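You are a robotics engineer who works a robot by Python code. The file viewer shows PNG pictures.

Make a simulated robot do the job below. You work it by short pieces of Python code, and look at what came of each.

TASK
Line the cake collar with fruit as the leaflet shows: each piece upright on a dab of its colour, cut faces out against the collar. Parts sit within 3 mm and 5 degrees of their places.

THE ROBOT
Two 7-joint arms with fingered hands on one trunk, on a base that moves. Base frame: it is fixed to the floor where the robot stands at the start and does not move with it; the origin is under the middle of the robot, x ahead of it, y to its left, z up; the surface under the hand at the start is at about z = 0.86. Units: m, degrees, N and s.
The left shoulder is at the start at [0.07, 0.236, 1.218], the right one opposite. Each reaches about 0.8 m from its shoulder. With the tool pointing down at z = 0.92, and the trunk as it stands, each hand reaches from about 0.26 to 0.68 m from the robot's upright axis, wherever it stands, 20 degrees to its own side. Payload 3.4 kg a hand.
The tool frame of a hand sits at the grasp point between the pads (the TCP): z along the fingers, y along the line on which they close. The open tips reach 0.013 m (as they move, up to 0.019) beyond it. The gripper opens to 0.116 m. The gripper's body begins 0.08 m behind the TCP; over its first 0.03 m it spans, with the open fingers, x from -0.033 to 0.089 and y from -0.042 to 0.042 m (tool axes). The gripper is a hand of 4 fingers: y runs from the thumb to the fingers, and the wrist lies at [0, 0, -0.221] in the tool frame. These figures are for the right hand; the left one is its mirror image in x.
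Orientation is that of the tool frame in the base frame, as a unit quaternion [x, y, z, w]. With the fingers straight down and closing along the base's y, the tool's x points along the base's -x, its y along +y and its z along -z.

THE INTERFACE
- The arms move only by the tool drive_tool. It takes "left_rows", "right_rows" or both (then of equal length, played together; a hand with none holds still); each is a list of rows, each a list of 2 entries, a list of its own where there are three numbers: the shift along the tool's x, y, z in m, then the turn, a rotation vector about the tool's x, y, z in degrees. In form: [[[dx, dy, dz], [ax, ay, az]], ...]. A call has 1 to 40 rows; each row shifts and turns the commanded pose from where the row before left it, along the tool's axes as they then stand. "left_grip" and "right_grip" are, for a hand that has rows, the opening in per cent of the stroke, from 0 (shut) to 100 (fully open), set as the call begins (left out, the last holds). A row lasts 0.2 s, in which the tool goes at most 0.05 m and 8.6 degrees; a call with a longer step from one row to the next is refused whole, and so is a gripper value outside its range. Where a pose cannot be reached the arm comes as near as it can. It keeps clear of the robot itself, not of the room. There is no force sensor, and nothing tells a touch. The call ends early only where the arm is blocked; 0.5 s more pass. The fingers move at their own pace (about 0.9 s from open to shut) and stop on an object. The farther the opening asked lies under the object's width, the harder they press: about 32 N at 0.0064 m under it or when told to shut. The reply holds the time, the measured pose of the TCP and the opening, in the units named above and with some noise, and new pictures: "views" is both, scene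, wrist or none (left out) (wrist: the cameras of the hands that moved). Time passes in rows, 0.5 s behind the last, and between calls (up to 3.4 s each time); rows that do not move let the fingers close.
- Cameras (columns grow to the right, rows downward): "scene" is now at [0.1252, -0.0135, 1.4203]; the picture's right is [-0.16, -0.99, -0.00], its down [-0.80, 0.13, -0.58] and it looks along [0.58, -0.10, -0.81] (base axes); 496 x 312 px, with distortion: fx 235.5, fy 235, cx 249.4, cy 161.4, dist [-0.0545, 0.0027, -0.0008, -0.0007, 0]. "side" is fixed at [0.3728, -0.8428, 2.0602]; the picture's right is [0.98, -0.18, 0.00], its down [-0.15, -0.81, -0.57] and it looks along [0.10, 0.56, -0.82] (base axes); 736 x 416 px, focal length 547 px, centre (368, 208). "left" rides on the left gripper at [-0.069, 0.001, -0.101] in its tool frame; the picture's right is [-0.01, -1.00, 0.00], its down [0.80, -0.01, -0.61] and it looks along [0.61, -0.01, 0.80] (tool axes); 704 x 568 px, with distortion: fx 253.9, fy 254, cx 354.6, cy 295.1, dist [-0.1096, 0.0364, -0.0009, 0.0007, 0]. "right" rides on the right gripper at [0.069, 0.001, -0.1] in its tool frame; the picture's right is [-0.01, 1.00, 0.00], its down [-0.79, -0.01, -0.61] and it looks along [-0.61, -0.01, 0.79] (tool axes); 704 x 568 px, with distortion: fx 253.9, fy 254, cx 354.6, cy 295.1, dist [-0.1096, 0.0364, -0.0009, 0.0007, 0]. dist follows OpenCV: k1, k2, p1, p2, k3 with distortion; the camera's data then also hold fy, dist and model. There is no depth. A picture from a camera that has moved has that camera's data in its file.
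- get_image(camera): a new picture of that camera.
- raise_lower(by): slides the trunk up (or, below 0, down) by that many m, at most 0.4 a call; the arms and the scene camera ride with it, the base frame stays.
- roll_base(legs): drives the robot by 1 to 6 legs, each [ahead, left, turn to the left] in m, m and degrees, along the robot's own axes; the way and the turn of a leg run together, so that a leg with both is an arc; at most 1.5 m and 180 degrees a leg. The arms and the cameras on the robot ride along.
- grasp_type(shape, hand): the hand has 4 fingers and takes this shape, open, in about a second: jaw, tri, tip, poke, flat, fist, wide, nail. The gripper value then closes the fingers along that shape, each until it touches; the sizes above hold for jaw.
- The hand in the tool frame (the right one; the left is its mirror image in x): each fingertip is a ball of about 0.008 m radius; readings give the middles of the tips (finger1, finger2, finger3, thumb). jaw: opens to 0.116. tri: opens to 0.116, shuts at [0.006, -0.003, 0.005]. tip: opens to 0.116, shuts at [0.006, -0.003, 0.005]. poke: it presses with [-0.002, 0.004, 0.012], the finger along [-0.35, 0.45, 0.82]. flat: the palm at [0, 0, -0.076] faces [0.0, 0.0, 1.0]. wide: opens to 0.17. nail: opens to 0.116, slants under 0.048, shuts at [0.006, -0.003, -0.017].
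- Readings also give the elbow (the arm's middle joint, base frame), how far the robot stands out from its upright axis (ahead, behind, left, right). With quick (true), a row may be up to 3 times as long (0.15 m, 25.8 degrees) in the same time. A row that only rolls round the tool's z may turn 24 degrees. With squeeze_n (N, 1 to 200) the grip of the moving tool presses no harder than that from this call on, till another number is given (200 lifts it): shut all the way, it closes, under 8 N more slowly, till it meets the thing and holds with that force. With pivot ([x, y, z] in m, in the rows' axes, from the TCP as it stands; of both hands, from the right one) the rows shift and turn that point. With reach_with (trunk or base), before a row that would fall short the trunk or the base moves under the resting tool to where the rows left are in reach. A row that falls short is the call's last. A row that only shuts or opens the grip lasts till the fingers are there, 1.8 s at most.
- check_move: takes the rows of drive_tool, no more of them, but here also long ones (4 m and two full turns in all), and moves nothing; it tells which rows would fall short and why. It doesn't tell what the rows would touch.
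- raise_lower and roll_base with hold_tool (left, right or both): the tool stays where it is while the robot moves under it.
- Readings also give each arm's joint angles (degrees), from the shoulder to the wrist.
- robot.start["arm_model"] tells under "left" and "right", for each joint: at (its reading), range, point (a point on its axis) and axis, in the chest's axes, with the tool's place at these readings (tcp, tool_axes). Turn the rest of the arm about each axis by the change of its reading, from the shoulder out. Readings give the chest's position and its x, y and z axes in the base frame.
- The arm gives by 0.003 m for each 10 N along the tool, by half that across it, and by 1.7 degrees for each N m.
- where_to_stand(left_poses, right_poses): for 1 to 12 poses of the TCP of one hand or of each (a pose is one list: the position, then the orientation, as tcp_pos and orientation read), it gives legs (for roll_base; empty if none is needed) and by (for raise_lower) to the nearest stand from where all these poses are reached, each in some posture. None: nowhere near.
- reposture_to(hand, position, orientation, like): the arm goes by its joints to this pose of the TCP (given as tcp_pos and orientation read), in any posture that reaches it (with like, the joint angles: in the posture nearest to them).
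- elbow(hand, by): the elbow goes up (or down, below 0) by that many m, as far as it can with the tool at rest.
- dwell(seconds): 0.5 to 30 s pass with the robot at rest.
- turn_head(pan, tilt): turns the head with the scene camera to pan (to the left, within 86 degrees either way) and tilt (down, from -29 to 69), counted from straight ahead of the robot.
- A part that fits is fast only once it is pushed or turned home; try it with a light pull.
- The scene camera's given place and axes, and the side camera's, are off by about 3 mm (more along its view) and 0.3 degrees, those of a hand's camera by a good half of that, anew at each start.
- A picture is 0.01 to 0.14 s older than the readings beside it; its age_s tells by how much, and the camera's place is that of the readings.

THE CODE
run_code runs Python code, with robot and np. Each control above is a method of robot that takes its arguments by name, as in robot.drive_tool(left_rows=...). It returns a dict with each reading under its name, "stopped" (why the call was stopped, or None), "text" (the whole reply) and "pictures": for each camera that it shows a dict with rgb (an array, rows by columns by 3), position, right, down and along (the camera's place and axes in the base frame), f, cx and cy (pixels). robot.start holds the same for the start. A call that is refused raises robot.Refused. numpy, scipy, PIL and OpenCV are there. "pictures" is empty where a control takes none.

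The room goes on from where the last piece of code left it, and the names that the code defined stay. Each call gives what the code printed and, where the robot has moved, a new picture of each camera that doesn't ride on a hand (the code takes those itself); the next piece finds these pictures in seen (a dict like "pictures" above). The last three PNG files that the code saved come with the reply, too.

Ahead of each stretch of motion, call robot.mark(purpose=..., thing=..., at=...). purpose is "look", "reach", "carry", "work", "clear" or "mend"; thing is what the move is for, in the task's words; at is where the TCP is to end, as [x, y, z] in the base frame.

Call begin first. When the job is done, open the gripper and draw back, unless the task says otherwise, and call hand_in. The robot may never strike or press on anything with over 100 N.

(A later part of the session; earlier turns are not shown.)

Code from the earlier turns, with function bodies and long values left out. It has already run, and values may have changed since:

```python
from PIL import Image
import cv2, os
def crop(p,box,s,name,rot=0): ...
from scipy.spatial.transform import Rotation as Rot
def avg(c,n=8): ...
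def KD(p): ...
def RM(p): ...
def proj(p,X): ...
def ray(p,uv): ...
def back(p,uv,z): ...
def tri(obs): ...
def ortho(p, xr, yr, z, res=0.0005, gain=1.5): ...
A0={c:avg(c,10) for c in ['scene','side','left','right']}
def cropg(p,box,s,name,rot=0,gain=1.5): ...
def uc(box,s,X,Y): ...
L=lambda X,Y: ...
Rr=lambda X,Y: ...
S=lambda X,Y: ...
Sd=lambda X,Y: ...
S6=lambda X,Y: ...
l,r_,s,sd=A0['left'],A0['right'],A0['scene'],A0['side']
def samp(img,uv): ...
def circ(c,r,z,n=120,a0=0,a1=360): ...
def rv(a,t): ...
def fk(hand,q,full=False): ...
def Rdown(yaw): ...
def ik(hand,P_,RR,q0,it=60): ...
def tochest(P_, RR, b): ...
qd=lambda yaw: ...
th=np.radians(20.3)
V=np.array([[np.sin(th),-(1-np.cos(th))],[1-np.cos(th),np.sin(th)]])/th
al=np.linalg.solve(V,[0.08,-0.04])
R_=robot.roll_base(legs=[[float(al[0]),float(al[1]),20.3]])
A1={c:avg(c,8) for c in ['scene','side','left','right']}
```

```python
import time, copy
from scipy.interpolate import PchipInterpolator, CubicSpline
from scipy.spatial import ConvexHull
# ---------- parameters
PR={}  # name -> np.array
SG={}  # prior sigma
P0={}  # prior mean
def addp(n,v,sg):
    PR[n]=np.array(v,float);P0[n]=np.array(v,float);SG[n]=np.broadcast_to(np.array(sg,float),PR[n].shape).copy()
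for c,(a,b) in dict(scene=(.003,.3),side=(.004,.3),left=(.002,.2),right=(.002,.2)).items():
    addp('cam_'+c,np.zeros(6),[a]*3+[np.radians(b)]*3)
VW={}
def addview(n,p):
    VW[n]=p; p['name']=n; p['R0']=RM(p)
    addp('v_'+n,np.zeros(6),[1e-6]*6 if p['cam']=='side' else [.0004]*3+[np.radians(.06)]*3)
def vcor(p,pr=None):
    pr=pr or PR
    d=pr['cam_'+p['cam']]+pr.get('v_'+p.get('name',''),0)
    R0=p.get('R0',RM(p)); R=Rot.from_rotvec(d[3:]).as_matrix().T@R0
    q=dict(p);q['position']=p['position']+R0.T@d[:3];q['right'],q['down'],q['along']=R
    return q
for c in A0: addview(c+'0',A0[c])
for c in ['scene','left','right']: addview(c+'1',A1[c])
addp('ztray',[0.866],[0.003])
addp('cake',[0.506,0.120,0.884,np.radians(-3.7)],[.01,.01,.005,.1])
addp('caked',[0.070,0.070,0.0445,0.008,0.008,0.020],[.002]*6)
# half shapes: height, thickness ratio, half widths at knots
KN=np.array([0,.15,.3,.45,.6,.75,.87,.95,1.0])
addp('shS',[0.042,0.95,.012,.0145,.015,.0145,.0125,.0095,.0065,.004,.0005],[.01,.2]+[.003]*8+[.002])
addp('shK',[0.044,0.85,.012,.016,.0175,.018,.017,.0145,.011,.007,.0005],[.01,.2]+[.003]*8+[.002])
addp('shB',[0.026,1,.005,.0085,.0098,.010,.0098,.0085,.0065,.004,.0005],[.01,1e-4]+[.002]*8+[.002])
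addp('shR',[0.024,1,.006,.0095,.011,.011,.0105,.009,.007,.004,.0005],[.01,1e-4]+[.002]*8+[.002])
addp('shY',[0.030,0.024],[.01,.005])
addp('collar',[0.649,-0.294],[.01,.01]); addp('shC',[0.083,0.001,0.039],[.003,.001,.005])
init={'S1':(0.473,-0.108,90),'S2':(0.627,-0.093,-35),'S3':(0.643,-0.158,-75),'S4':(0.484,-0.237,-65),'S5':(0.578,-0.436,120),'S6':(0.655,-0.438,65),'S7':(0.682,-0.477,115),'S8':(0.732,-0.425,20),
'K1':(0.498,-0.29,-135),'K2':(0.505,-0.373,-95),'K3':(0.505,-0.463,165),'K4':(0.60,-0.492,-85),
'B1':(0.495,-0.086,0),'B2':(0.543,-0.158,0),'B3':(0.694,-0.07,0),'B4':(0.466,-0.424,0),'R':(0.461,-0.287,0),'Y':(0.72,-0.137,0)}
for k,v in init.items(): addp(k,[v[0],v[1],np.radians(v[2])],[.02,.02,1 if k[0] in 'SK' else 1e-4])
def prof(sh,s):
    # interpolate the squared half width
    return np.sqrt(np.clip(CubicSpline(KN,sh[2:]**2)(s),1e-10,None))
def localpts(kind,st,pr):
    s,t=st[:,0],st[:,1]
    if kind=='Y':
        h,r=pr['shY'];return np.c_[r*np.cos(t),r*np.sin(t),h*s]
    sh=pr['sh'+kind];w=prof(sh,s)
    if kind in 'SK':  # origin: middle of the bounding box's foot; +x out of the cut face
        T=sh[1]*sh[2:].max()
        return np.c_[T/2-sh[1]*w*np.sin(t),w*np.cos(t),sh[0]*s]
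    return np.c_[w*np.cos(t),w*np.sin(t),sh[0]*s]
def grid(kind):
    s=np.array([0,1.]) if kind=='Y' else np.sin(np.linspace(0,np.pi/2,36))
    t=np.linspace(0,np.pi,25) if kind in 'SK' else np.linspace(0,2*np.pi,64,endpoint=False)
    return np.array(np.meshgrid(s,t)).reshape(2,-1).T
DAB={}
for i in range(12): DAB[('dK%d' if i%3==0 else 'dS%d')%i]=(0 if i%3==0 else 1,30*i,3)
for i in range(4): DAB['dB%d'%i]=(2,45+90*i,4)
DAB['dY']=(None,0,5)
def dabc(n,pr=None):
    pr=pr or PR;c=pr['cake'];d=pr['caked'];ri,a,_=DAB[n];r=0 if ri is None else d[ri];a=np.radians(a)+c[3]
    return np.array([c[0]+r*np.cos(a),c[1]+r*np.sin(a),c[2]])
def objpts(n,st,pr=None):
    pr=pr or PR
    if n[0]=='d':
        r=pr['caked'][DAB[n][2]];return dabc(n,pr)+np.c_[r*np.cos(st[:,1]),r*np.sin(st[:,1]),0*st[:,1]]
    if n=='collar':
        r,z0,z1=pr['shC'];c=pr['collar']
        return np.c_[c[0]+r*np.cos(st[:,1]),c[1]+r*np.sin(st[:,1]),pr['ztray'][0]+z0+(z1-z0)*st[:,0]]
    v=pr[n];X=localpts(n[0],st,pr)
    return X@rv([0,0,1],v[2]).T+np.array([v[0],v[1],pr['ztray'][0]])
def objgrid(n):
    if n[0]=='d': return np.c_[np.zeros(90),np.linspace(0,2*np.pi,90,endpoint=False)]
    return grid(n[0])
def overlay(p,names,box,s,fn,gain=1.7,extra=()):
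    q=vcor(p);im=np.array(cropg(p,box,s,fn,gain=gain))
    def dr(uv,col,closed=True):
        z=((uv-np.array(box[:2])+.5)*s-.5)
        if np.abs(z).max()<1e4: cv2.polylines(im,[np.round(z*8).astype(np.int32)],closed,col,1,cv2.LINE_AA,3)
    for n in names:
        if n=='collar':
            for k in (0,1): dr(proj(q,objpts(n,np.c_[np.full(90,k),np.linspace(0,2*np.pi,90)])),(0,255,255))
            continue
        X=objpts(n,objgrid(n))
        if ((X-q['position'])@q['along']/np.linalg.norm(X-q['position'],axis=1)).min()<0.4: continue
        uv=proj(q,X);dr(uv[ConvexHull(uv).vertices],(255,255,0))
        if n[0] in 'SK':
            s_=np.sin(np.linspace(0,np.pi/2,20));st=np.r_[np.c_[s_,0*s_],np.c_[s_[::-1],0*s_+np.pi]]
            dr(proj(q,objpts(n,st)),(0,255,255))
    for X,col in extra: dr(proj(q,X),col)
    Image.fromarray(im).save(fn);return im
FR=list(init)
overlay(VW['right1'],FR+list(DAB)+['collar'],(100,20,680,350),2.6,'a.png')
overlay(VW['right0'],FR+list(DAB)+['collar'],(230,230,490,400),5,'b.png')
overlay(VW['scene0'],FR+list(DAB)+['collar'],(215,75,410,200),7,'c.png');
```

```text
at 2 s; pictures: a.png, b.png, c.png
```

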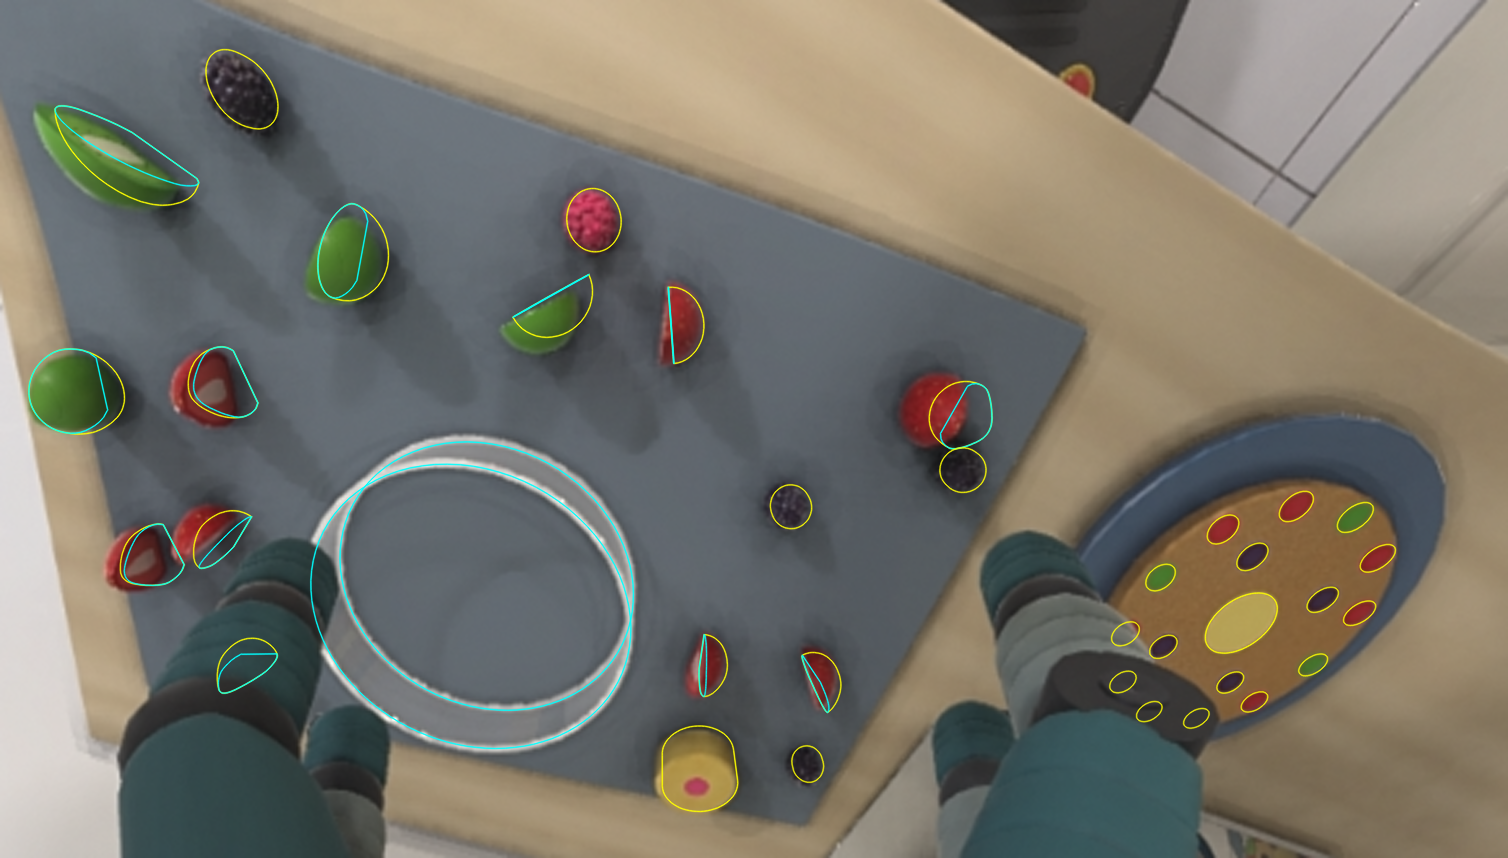

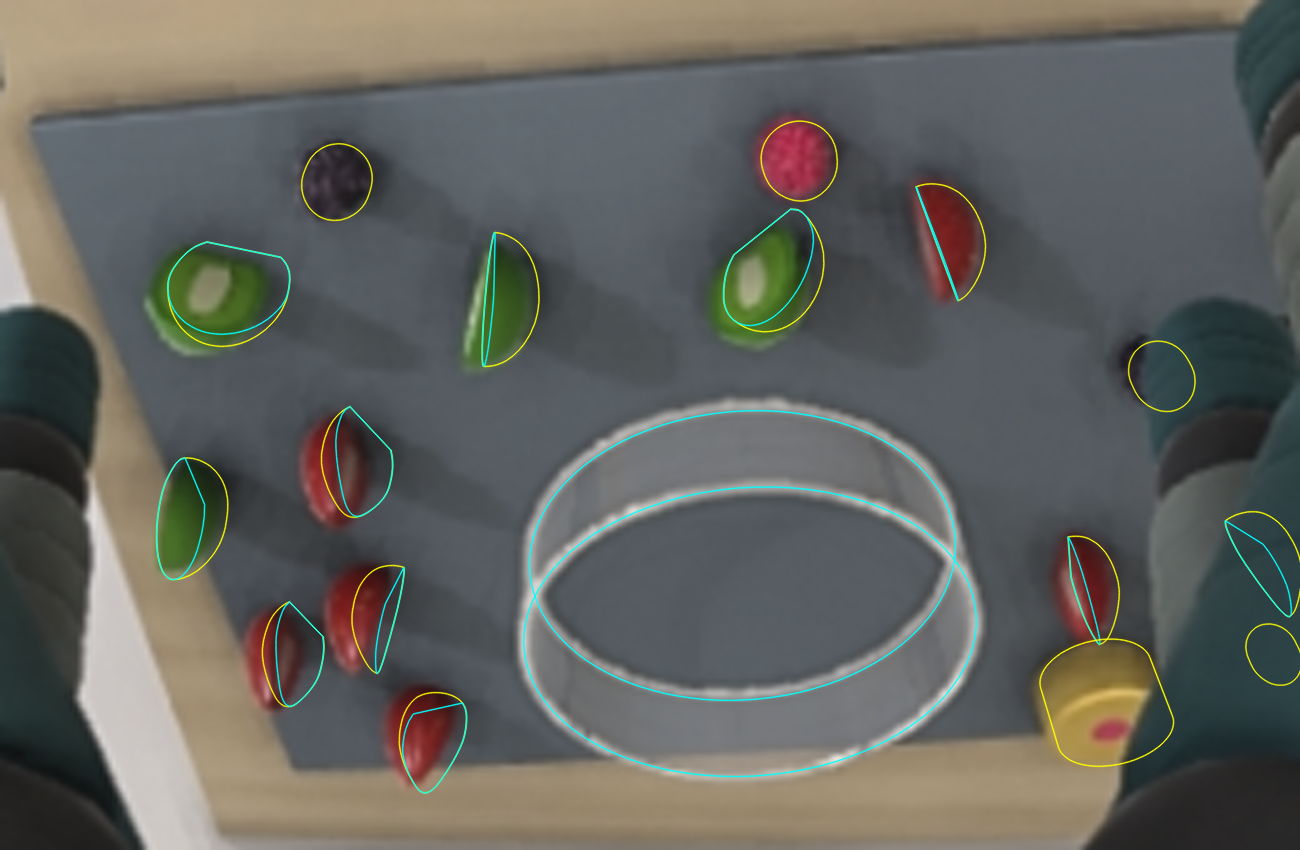

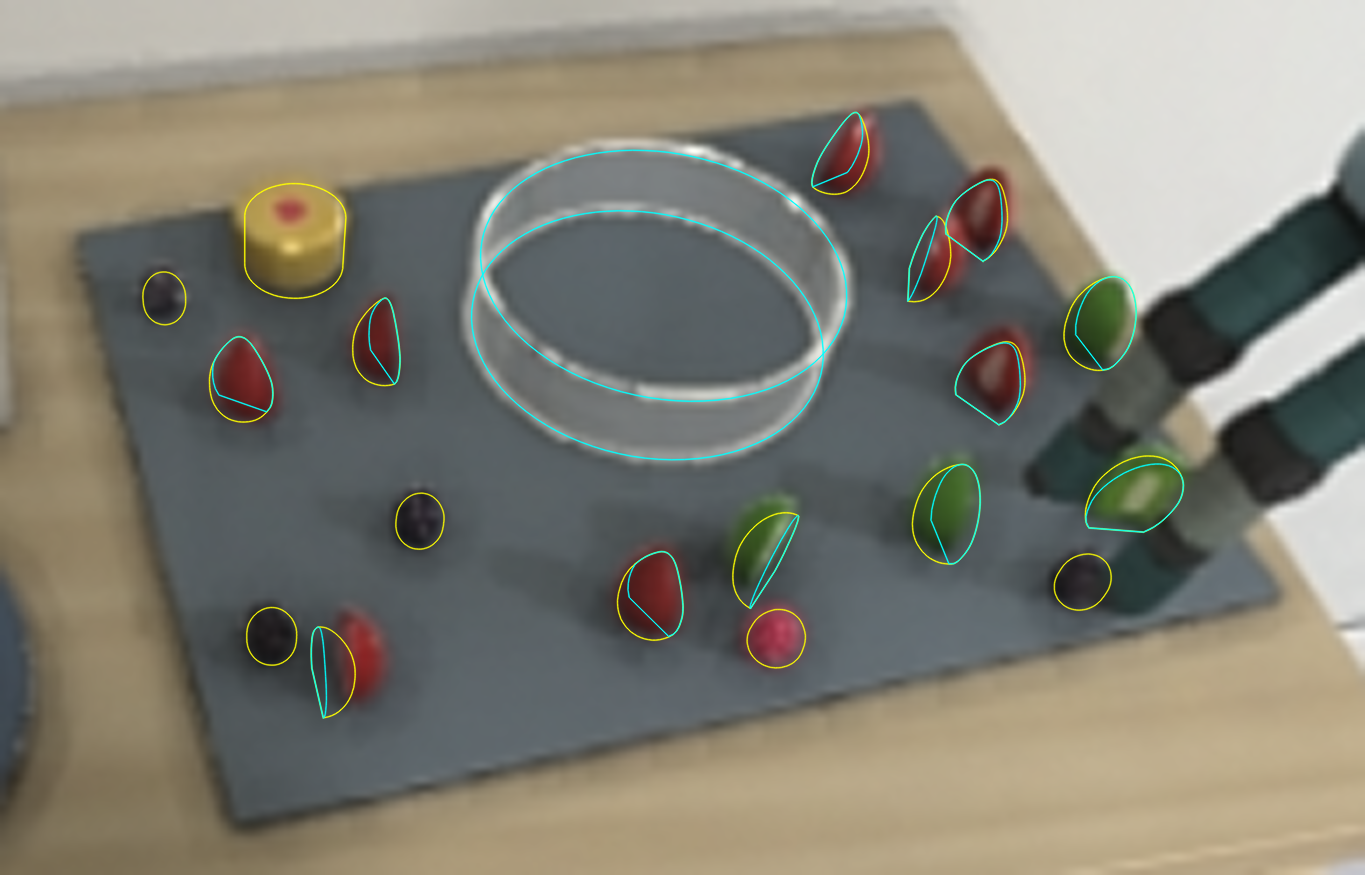

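```python
from scipy.ndimage import gaussian_filter1d
import scipy.sparse as sp
def feat(n,c):
    R,G,B=c[...,0],c[...,1],c[...,2];s=(R+G+B)/3+25
    if n[0]=='d':
        k=n[1]
        return {'S':(R-1.4*G),'K':(G-R),'B':(B-0.8*R),'Y':G}[k]/60
    k=n[0]
    if k in 'SR': return (R-G)/60
    if k=='K': return (G-0.45*R-0.55*B)/35
    if k=='Y': return ((R+G)/2-B)/60
    if k=='B': return (0.4*R-G)/25
def handmask(p,tips,hand='right',grow=1.0):
    # hand in its own camera; tips in the tool frame
    m=np.zeros(p['rgb'].shape[:2],np.uint8);sx=1 if hand=='right' else -1
    q=dict(p);q['position']=np.array([.069*sx,.001,-.1005]);q['right']=np.array([-.008,sx,0]);q['down']=np.array([-.795*sx,-.007,-.606]);q['along']=np.array([-.606*sx,-.005,.795])
    m[418:]=1
    for t in tips:
        t=np.array(t);b=np.array([0.019*np.sign(t[0]),0.03*np.sign(t[1]),-0.075])
        for u in np.linspace(0,1,25):
            X=t*(1-u)+b*u+np.array([0,np.sign(t[1])*0.008*np.sin(np.pi*u),0]);r=(0.0095+0.009*min(1,1.5*u))*grow
            d=X-q['position'];D=np.linalg.norm(d);d/=D;e1=np.cross(d,[0,1,0.1]);e1/=np.linalg.norm(e1);e2=np.cross(d,e1)
            a=np.linspace(0,2*np.pi,16)[:,None]
            cv2.fillConvexPoly(m,np.round(proj(q,X+r*(np.cos(a)*e1+np.sin(a)*e2))).astype(np.int32),1)
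    return m
for n in ['right0','right1']: VW[n]['mask']=handmask(VW[n],R_['right_fingertips'])
for n in ['left0','left1']: VW[n]['mask']=handmask(VW[n],R_['left_fingertips'],'left')
def infront(q,X):
    d=X-q['position'];return ((d@q['along'])/np.linalg.norm(d,axis=1)).min()>0.42
def measure(p,names,W=4,occ=None,nmax=48):
    q=vcor(p);img=p['f32'];H,Wd=img.shape[:2];out=[];hulls={}
    for n in set(names)|set(occ or []):
        if n=='collar': continue
        st=objgrid(n);X=objpts(n,st)
        if not infront(q,X): continue
        uv=proj(q,X);h=ConvexHull(uv).vertices
        hulls[n]=(st[h],uv[h],np.linalg.norm(X.mean(0)-q['position']))
    for n in names:
        if n=='collar':
            t=np.linspace(0,2*np.pi,120,endpoint=False);sa=np.r_[np.c_[0*t,t],np.c_[0*t+1,t]];sb=sa;w=np.zeros(240)
            X=objpts(n,sa)
            ok0=((X-q['position'])@q['along'])/np.linalg.norm(X-q['position'],axis=1)>0.42
            u=proj(q,X);tg=proj(q,objpts(n,sa+[0,.01]))-u
            nn=np.c_[tg[:,1],-tg[:,0]];nn/=np.linalg.norm(nn,axis=1,keepdims=True)
            dd=np.linalg.norm(u[:120,None]-u[None,120:],axis=2)
            ok0&=np.r_[dd.min(1),dd.min(0)]>6
        else:
            if n not in hulls: continue
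            st,uv,dist=hulls[n];e=np.roll(uv,-1,0)-uv;ln=np.linalg.norm(e,axis=1);cs=np.r_[0,np.cumsum(ln)]
            m=int(np.clip(cs[-1]/2,8,nmax));ss=(np.arange(m)+.5)*cs[-1]/m;i=np.searchsorted(cs,ss)-1;w=(ss-cs[i])/ln[i]
            sa=st[i];sb=np.roll(st,-1,0)[i];u=uv[i]+e[i]*w[:,None];nn=np.c_[e[i,1],-e[i,0]]/ln[i,None]
            ok0=np.ones(m,bool)
        ts=np.arange(-W-2.5,W+2.51,0.25);pp=u[:,None]+nn[:,None]*ts[None,:,None]
        ok=ok0&(pp[...,0].min(1)>1)&(pp[...,0].max(1)<Wd-2)&(pp[...,1].min(1)>1)&(pp[...,1].max(1)<H-2)
        if not ok.any(): continue
        if 'mask' in p: ok&=samp(p['mask'].astype(np.float32),pp).max(1)<0.1
        for o,(so,uo,do) in hulls.items():
            if o==n or o[0]=='d': continue
            if n=='collar' or n[0]=='d' or do<dist or o[0]==n[0]:
                if np.abs(uo.mean(0)-u.mean(0)).max()>np.ptp(uo,axis=0).max()+np.ptp(u,axis=0).max(): continue
                c=uo.astype(np.float32);ok&=np.array([cv2.pointPolygonTest(c,(float(a),float(b)),True)<-2.5 for a,b in u])
        col=np.stack([samp(img[...,k],pp) for k in range(3)],-1)
        if n=='collar':
            f=gaussian_filter1d(col.min(-1),2,axis=1);g=f-gaussian_filter1d(f,10,axis=1);thr=6
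        else:
            f=feat(n,col);g=-gaussian_filter1d(f,3,axis=1,order=1)*4;thr=0.06
        gw=g*np.exp(-0.5*(ts/(W*1.2))**2);gw[:,:10]=0;gw[:,-10:]=0
        j=np.clip(gw.argmax(1),9,len(ts)-10);I=np.arange(len(j));ok&=(g[I,j]>thr)&(j>10)&(j<len(ts)-11)
        k=j[:,None]+np.arange(-6,7);gk=np.clip(g[I[:,None],k]-0.4*g[I,j][:,None],0,None)+1e-9;off=(gk*ts[k]).sum(1)/gk.sum(1)
        if n!='collar':
            co=col[I,np.clip(j+9,0,len(ts)-1)];ok&=~((co[:,1]>1.5*co[:,0])&(co[:,2]>1.5*co[:,0]))
        if ok.sum()>=4: out.append(dict(view=p['name'],obj=n,sa=sa[ok],sb=sb[ok],w=w[ok],n=nn[ok],uv=(u+nn*off[:,None])[ok]))
    return out
def deps(m):
    n=m['obj'];d=['cam_'+VW[m['view']]['cam'],'v_'+m['view']]
    if n[0]=='d': return d+['cake','caked']
    if n=='collar': return d+['collar','shC','ztray']
    return d+[n,'sh'+n[0],'ztray']
def mres(m,pr,q=None,X=None):
    q=q or vcor(VW[m['view']],pr)
    if X is None: X=objpts(m['obj'],np.r_[m['sa'],m['sb']],pr)
    uv=proj(q,X);k=len(m['w']);u=uv[:k]*(1-m['w'][:,None])+uv[k:]*m['w'][:,None]
    return ((u-m['uv'])*m['n']).sum(1)
def sigm(m):
    return {'B':1.2,'R':1.0}.get(m['obj'][0],0.6)*(1.5 if VW[m['view']]['cam'] in('scene','side') else 1)
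def solve(ms,free,iters=2,c=1.0):
    idx={};N=0
    for k in free: idx[k]=slice(N,N+len(PR[k]));N+=len(PR[k])
    for it in range(iters):
        Hh=np.zeros((N,N));g=np.zeros(N)
        for k in free:
            ii=np.arange(N)[idx[k]];Hh[ii,ii]+=1/SG[k]**2;g[ii]+=(PR[k]-P0[k])/SG[k]**2
        for m in ms:
            q=vcor(VW[m['view']]);X=objpts(m['obj'],np.r_[m['sa'],m['sb']]);r=mres(m,PR,q,X);m['r']=r
            cols=[];J=[];Jc=None
            for k in deps(m):
                if k not in idx: continue
                if k[:2]=='v_' and Jc is not None: J+=Jc;cols+=list(range(N))[idx[k]];continue
                Jk=[]
                for i in range(len(PR[k])):
                    pr=dict(PR);pr[k]=PR[k].copy();pr[k][i]+=1e-5
                    Jk.append(((mres(m,pr,None,X) if k[:2]=='v_' or k[:4]=='cam_' else mres(m,pr,q))-r)/1e-5)
                if k[:4]=='cam_': Jc=Jk
                J+=Jk;cols+=list(range(N))[idx[k]]
            if not J: continue
            J=np.array(J).T;w=1/sigm(m)**2/(1+(r/c)**2)
            Hh[np.ix_(cols,cols)]+=J.T@(J*w[:,None]);g[cols]+=J.T@(w*r)
        dx=-np.linalg.solve(Hh,g)
        for k in free: PR[k]=PR[k]+dx[idx[k]]
    C=np.sqrt(np.diag(np.linalg.inv(Hh)))
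    return {k:C[idx[k]] for k in free}
PR['S1'][:2]=[0.478,-0.117];PR['K1'][:2]=[0.505,-0.293]
for k in ['S5','S6','S7','S8']: PR[k][1]-=0.006
for n in VW: VW[n]['objs']=FR+list(DAB)+['collar']
t0=time.time()
for W,c,fr in [(6,3,FR),(5,2,FR+['cake','collar']),(4,1.5,None),(3,1,None),(2.5,.7,None),(2.5,.7,None)]:
    ms=sum([measure(VW[n],VW[n]['objs'],W) for n in VW],[])
    sd_=solve(ms,fr or list(PR),1,c)
    r=np.concatenate([m['r'] for m in ms]);print(len(r),np.median(np.abs(r)),time.time()-t0)
for k in PR: print(k,PR[k] if k not in FR else (PR[k][:2],round(np.degrees(PR[k][2]),1)),sd_[k])
overlay(VW['right1'],FR+list(DAB)+['collar'],(100,20,680,350),2.6,'a.png')
overlay(VW['right0'],FR+list(DAB)+['collar'],(230,230,490,400),5,'b.png')
overlay(VW['left1'],FR+list(DAB)+['collar'],(320,0,704,300),4,'c.png');
```

```text
4760 0.8500238289524912 1.953878402709961
4802 0.7172894020774774 4.020864963531494
4791 0.5637916760751338 7.979793310165405
4831 0.13879236105785217 12.061544418334961
4851 0.10145743481503344 16.186441898345947
4845 0.0986951817663097 20.506881952285767
cam_scene [ 0.001  -0.0004  0.0001 -0.0027 -0.0001 -0.0028] [0.0013 0.0014 0.0013 0.0019 0.0019 0.0017]
cam_side [ 0.0009 -0.0005 -0.0054 -0.0009  0.0012  0.0007] [0.0028 0.0028 0.0029 0.0019 0.0019 0.0021]
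cam_left [ 0.0008  0.0014  0.004  -0.0001 -0.0008 -0.0015] [0.001  0.0011 0.0012 0.0015 0.0015 0.0016]
cam_right [ 0.0013  0.0005 -0.0002 -0.0006  0.0004 -0.0004] [0.0012 0.0011 0.0011 0.0012 0.0014 0.0015]
v_scene0 [ 0.      0.0001 -0.0001 -0.0004  0.0002  0.0002] [0.0004 0.0004 0.0004 0.0008 0.0008 0.0009]
v_side0 [ 0. -0. -0. -0.  0.  0.] [0. 0. 0. 0. 0. 0.]
v_left0 [-0.0002 -0.      0.0001 -0.0002 -0.0004 -0.0006] [0.0003 0.0003 0.0003 0.0009 0.0008 0.0008]
v_right0 [ 0.0001  0.0002 -0.0003 -0.0008 -0.0002  0.0004] [0.0003 0.0003 0.0003 0.0009 0.0008 0.0008]
v_scene1 [ 0.     -0.0001  0.0001  0.0003 -0.0003 -0.0004] [0.0004 0.0004 0.0004 0.0009 0.0008 0.0009]
v_left1 [0.0002 0.0001 0.     0.0002 0.0003 0.0004] [0.0003 0.0003 0.0003 0.0009 0.0008 0.0008]
v_right1 [-0.0001 -0.0002  0.0003  0.0007  0.0002 -0.0004] [0.0003 0.0003 0.0003 0.0009 0.0008 0.0008]
ztray [0.8671] [0.0014]
cake [ 0.5049  0.1196  0.8853 -0.0659] [0.001  0.001  0.0014 0.0018]
caked [0.0691 0.0692 0.0442 0.0078 0.0075 0.02  ] [0.0002 0.0002 0.0001 0.     0.0001 0.0001]
shS [0.0412 0.9669 0.0109 0.0154 0.0163 0.0154 0.0136 0.0107 0.0078 0.005  0.0004] [0.0004 0.0103 0.0005 0.0001 0.0001 0.0001 0.0001 0.0002 0.0002 0.0004 0.002 ]
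shK [0.0398 1.0011 0.0093 0.0149 0.0162 0.0166 0.0163 0.0149 0.012  0.0083 0.0005] [0.0004 0.0105 0.0009 0.0002 0.0001 0.0002 0.0001 0.0002 0.0003 0.0006 0.002 ]
shB [0.0241 1.     0.0055 0.0109 0.01   0.0105 0.0095 0.008  0.0064 0.0043 0.0005] [0.0016 0.0001 0.0019 0.0002 0.0008 0.0003 0.0007 0.0006 0.0011 0.0017 0.002 ]
shR [0.0214 1.     0.0059 0.0098 0.0106 0.0105 0.01   0.0086 0.007  0.0041 0.0005] [0.0019 0.0001 0.0019 0.0004 0.0002 0.0004 0.0005 0.0008 0.0014 0.0019 0.002 ]
shY [0.0258 0.0254] [0.0008 0.0002]
collar [ 0.6469 -0.2931] [0.0014 0.0013]
shC [0.0825 0.0013 0.0415] [0.0002 0.0003 0.0003]
S1 (array([ 0.4754, -0.1208]), np.float64(88.6)) [0.001  0.001  0.0185]
S2 (array([ 0.6256, -0.0952]), np.float64(-53.9)) [0.0012 0.0011 0.0212]
S3 (array([ 0.6443, -0.1596]), np.float64(-91.1)) [0.0013 0.0012 0.0208]
S4 (array([ 0.4855, -0.2375]), np.float64(-77.8)) [0.0011 0.0011 0.0136]
S5 (array([ 0.5814, -0.4422]), np.float64(103.7)) [0.0014 0.0015 0.0198]
S6 (array([ 0.6531, -0.445 ]), np.float64(50.4)) [0.0015 0.0015 0.0179]
S7 (array([ 0.6851, -0.4837]), np.float64(101.0)) [0.0016 0.0016 0.0269]
S8 (array([ 0.7291, -0.4296]), np.float64(30.9)) [0.0017 0.0016 0.0455]
K1 (array([ 0.5053, -0.2928]), np.float64(-136.4)) [0.0012 0.0012 0.0108]
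K2 (array([ 0.51  , -0.3755]), np.float64(-106.4)) [0.0013 0.0013 0.0132]
K3 (array([ 0.5085, -0.4694]), np.float64(160.8)) [0.0014 0.0015 0.0121]
K4 (array([ 0.6027, -0.4931]), np.float64(-101.5)) [0.0015 0.0016 0.0194]
B1 (array([ 0.4954, -0.0857]), np.float64(0.0)) [0.0011 0.0011 0.0001]
B2 (array([ 0.5439, -0.1585]), np.float64(-0.0)) [0.0011 0.0011 0.0001]
B3 (array([ 0.6954, -0.0702]), np.float64(-0.0)) [0.0015 0.0013 0.0001]
B4 (array([ 0.468 , -0.4241]), np.float64(-0.0)) [0.0013 0.0014 0.0001]
R (array([ 0.4615, -0.2871]), np.float64(0.0)) [0.0011 0.0012 0.0001]
Y (array([ 0.7234, -0.1361]), np.float64(0.0)) [0.0014 0.0013 0.0001]
at 2 s; pictures: a.png, b.png, c.png
```

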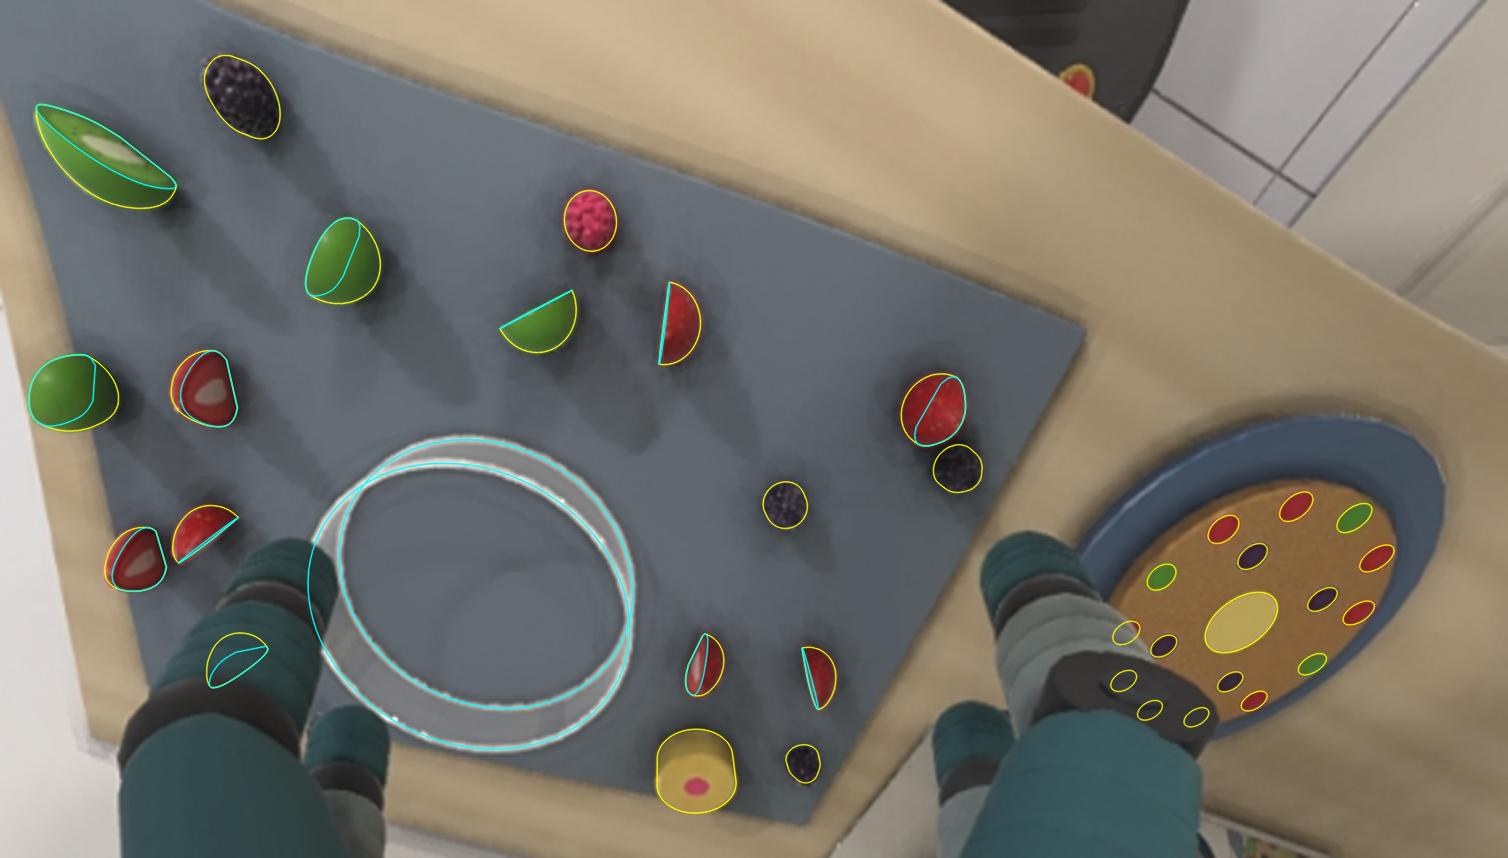

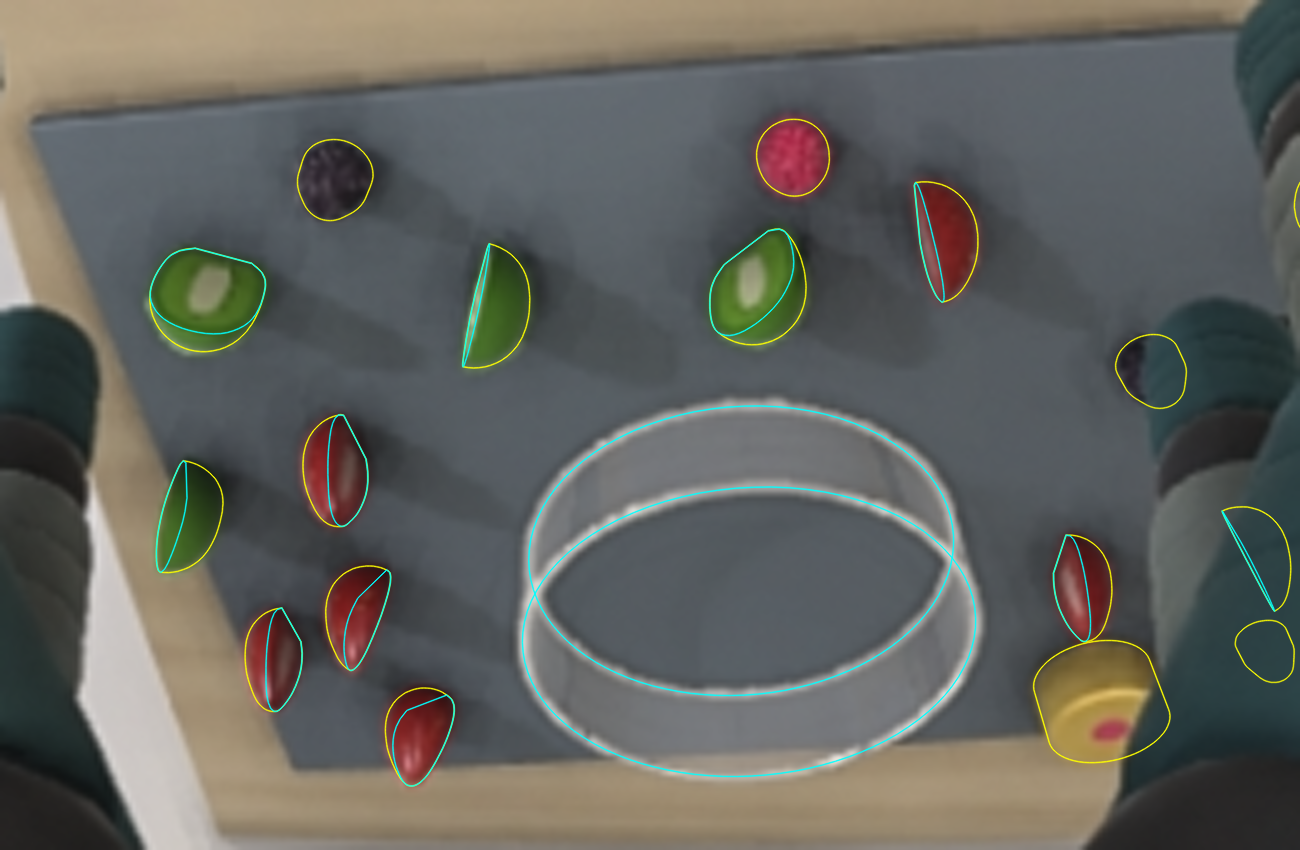

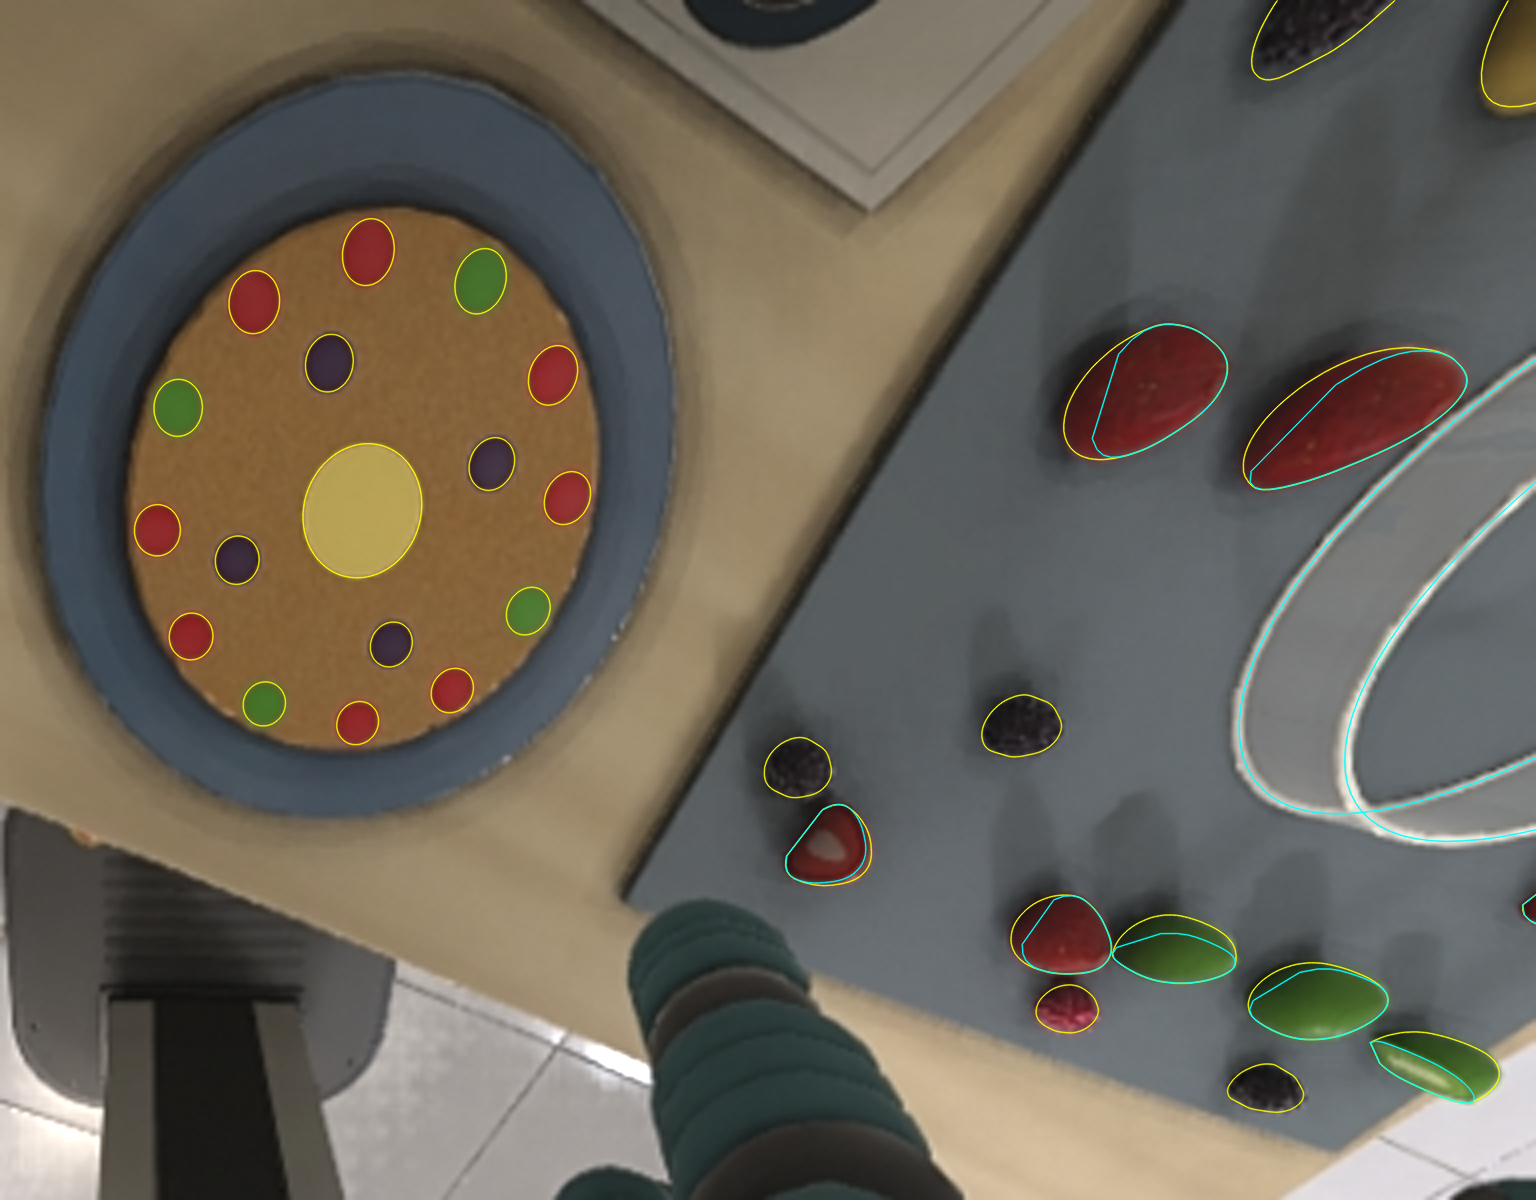

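```python
from scipy.spatial.transform import Slerp
LAST=R_
def pose(hand='right',r=None):
    r=r or LAST
    return np.array(r[hand+'_tcp_pos'],float),Rot.from_quat(r[hand+'_orientation']).as_matrix()
def ypr(R):
    yaw=np.degrees(np.arctan2(-R[0,1],R[1,1]));e=Rot.from_matrix(Rdown(yaw).T@R).as_rotvec(degrees=True)
    return np.round([yaw,e[0],e[1]],2)
def torows(p0,R0,poses):
    rows=[]
    for p,R in poses:
        rows.append([[float(x) for x in R0.T@(p-p0)],[float(x) for x in Rot.from_matrix(R0.T@R).as_rotvec(degrees=True)]]);p0,R0=p,R
    return rows
def ease(n,a=0.3):
    t=(np.arange(n)+.5)/n;v=np.minimum(1,np.minimum(t,1-t)/a);return np.cumsum(v)/v.sum()
def line(p0,R0,p1,R1,n=None,v=0.04,w=8,a=0.3):
    p1=np.array(p1,float);d=Rot.from_matrix(R0.T@R1).as_rotvec()
    n=n or max(1,int(np.ceil(max(np.linalg.norm(p1-p0)/v,np.degrees(np.linalg.norm(d))/w)/(1-a))))
    return [(p0+(p1-p0)*u,R0@Rot.from_rotvec(d*u).as_matrix()) for u in ease(n,a)]
def drive(poses,hand='right',grip=None,**kw):
    global LAST
    a={hand+'_rows':torows(*pose(hand),poses)}
    if grip is not None: a[hand+'_grip']=float(grip)
    LAST=robot.drive_tool(**a,**kw);p,R=pose(hand)
    print('t',LAST['t'],'stop',LAST['stopped'],'p',p,'err mm',np.round((p-poses[-1][0])*1e3,1),'ypr',ypr(R),'errdeg',np.round(Rot.from_matrix(R@poses[-1][1].T).as_rotvec(degrees=True),2),'w',LAST[hand+'_gripper_width'],'q',LAST[hand+'_joint angles'])
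    return LAST
def snap(tag,cams=('right',),n=4,objs=None):
    for c in cams:
        p=avg(c,n);addview(c+tag,p);p['objs']=list(objs or []);p['tcp']=pose(c) if c in('left','right') else None
        if c in('left','right'): p['tips']=np.array(LAST[c+'_fingertips']);p['mask']=handmask(p,LAST[c+'_fingertips'],c)
    return VW[cams[0]+tag]
cc=PR['collar']
robot.mark(purpose='reach',thing='cake collar',at=[cc[0],cc[1],0.95])
LAST=robot.grasp_type(shape='wide',hand='right');print(LAST['right_fingertips'],LAST['right_gripper_width'])
pl=line(*pose('left'),[0.42,0.42,1.01],Rdown(100),n=14)
pr_=line(*pose('right'),[cc[0],cc[1],0.95],Rdown(20),n=14)
ck=robot.check_move(left_rows=torows(*pose('left'),pl),right_rows=torows(*pose('right'),pr_));print(ck['text'])
```

```text
[[0.0195, 0.0925, -0.0127], [-0.0188, 0.0923, -0.0121], [-0.0192, -0.092, -0.0122], [0.0186, -0.0906, -0.0116]] 0.1646
every row is in reach
left fingertips at the last pose, as now bent (base frame): [[0.351, 0.428, 1.005], [0.357, 0.391, 1.005], [0.487, 0.414, 1.005], [0.481, 0.451, 1.005]]
right fingertips at the last pose, as now bent (base frame): [[0.596, -0.212, 0.963], [0.631, -0.199, 0.963], [0.695, -0.372, 0.963], [0.659, -0.384, 0.962]]
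at 3 s; pictures: scene, side
```

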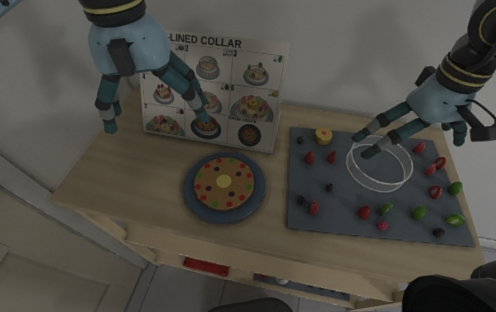

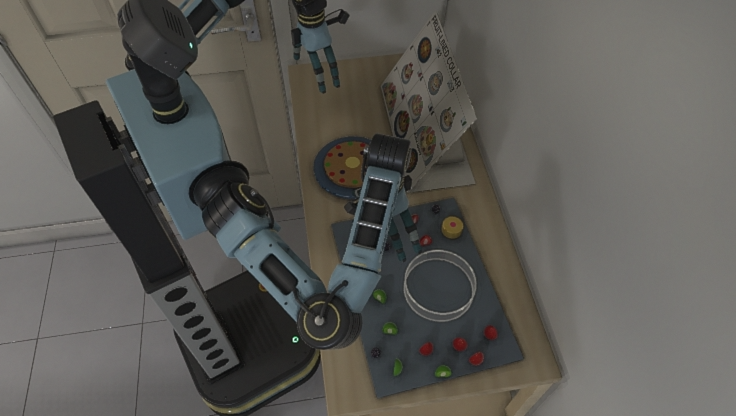

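```python
LAST=robot.drive_tool(left_rows=torows(*pose('left'),pl),right_rows=torows(*pose('right'),pr_))
print(LAST['text'])
print(pose()[0]-pr_[-1][0],ypr(pose()[1]))
snap('2',('right','left','scene'),6,FR+list(DAB)+['collar'])
overlay(VW['right2'],FR+list(DAB)+['collar'],(0,0,704,568),2,'a.png',gain=1.5)
overlay(VW['left2'],FR+list(DAB)+['collar'],(0,0,704,568),2,'b.png',gain=1.5)
cropg(avg('side',4),(300,100,560,400),4,'c.png',gain=1.6);
```

```text
t: 7.1
left_tcp_pos: [0.4187, 0.4208, 1.0089]
left_orientation: [0.767, -0.642, -0.001, 0.002]
left_gripper_width: 0.1157
left_shape: jaw
left_fingertips: [[-0.0186, 0.0653, 0.0055], [0.0185, 0.0661, 0.0049], [0.0193, -0.0656, 0.0048], [-0.0183, -0.0651, 0.0059]]
left_joint angles: [94.4, 64.1, -93.2, 100.3, -87.8, 90.5, 25.6]
left_elbow: [0.1165, 0.4752, 1.2292]
right_tcp_pos: [0.6451, -0.2926, 0.9504]
right_orientation: [-0.176, 0.984, -0.002, -0.001]
right_gripper_width: 0.1644
right_shape: wide
right_fingertips: [[0.0195, 0.0925, -0.0127], [-0.0188, 0.0923, -0.0121], [-0.0192, -0.092, -0.0122], [0.0186, -0.0906, -0.0116]]
right_joint angles: [30.2, 72.6, -27.8, 98.9, -104.5, 95.7, 107.0]
right_elbow: [0.3862, -0.4524, 1.1478]
left joints allow a turn about the tool's z of: [190.0, -140.0]
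right joints allow a turn about the tool's z of: [70.0, -280.0]
trunk travel left (down, up): [-0.725, 0.215]
robot x, y, heading: [0.0767, -0.0399, 20.8]
stands out: [0.559, 0.263, 0.534, 0.56]
chest position: [0.0838, -0.0405, 1.2199]
chest axes: [[0.9361, 0.3518, -0.0024], [-0.3519, 0.9361, 0.0003], [0.0023, 0.0005, 1.0]]
head pan, tilt: [-9.5, 54.1]
[-0.0018  0.0005  0.0004] [20.28  0.21  0.15]
at 7 s; pictures: scene, side, a.png, b.png, c.png
```

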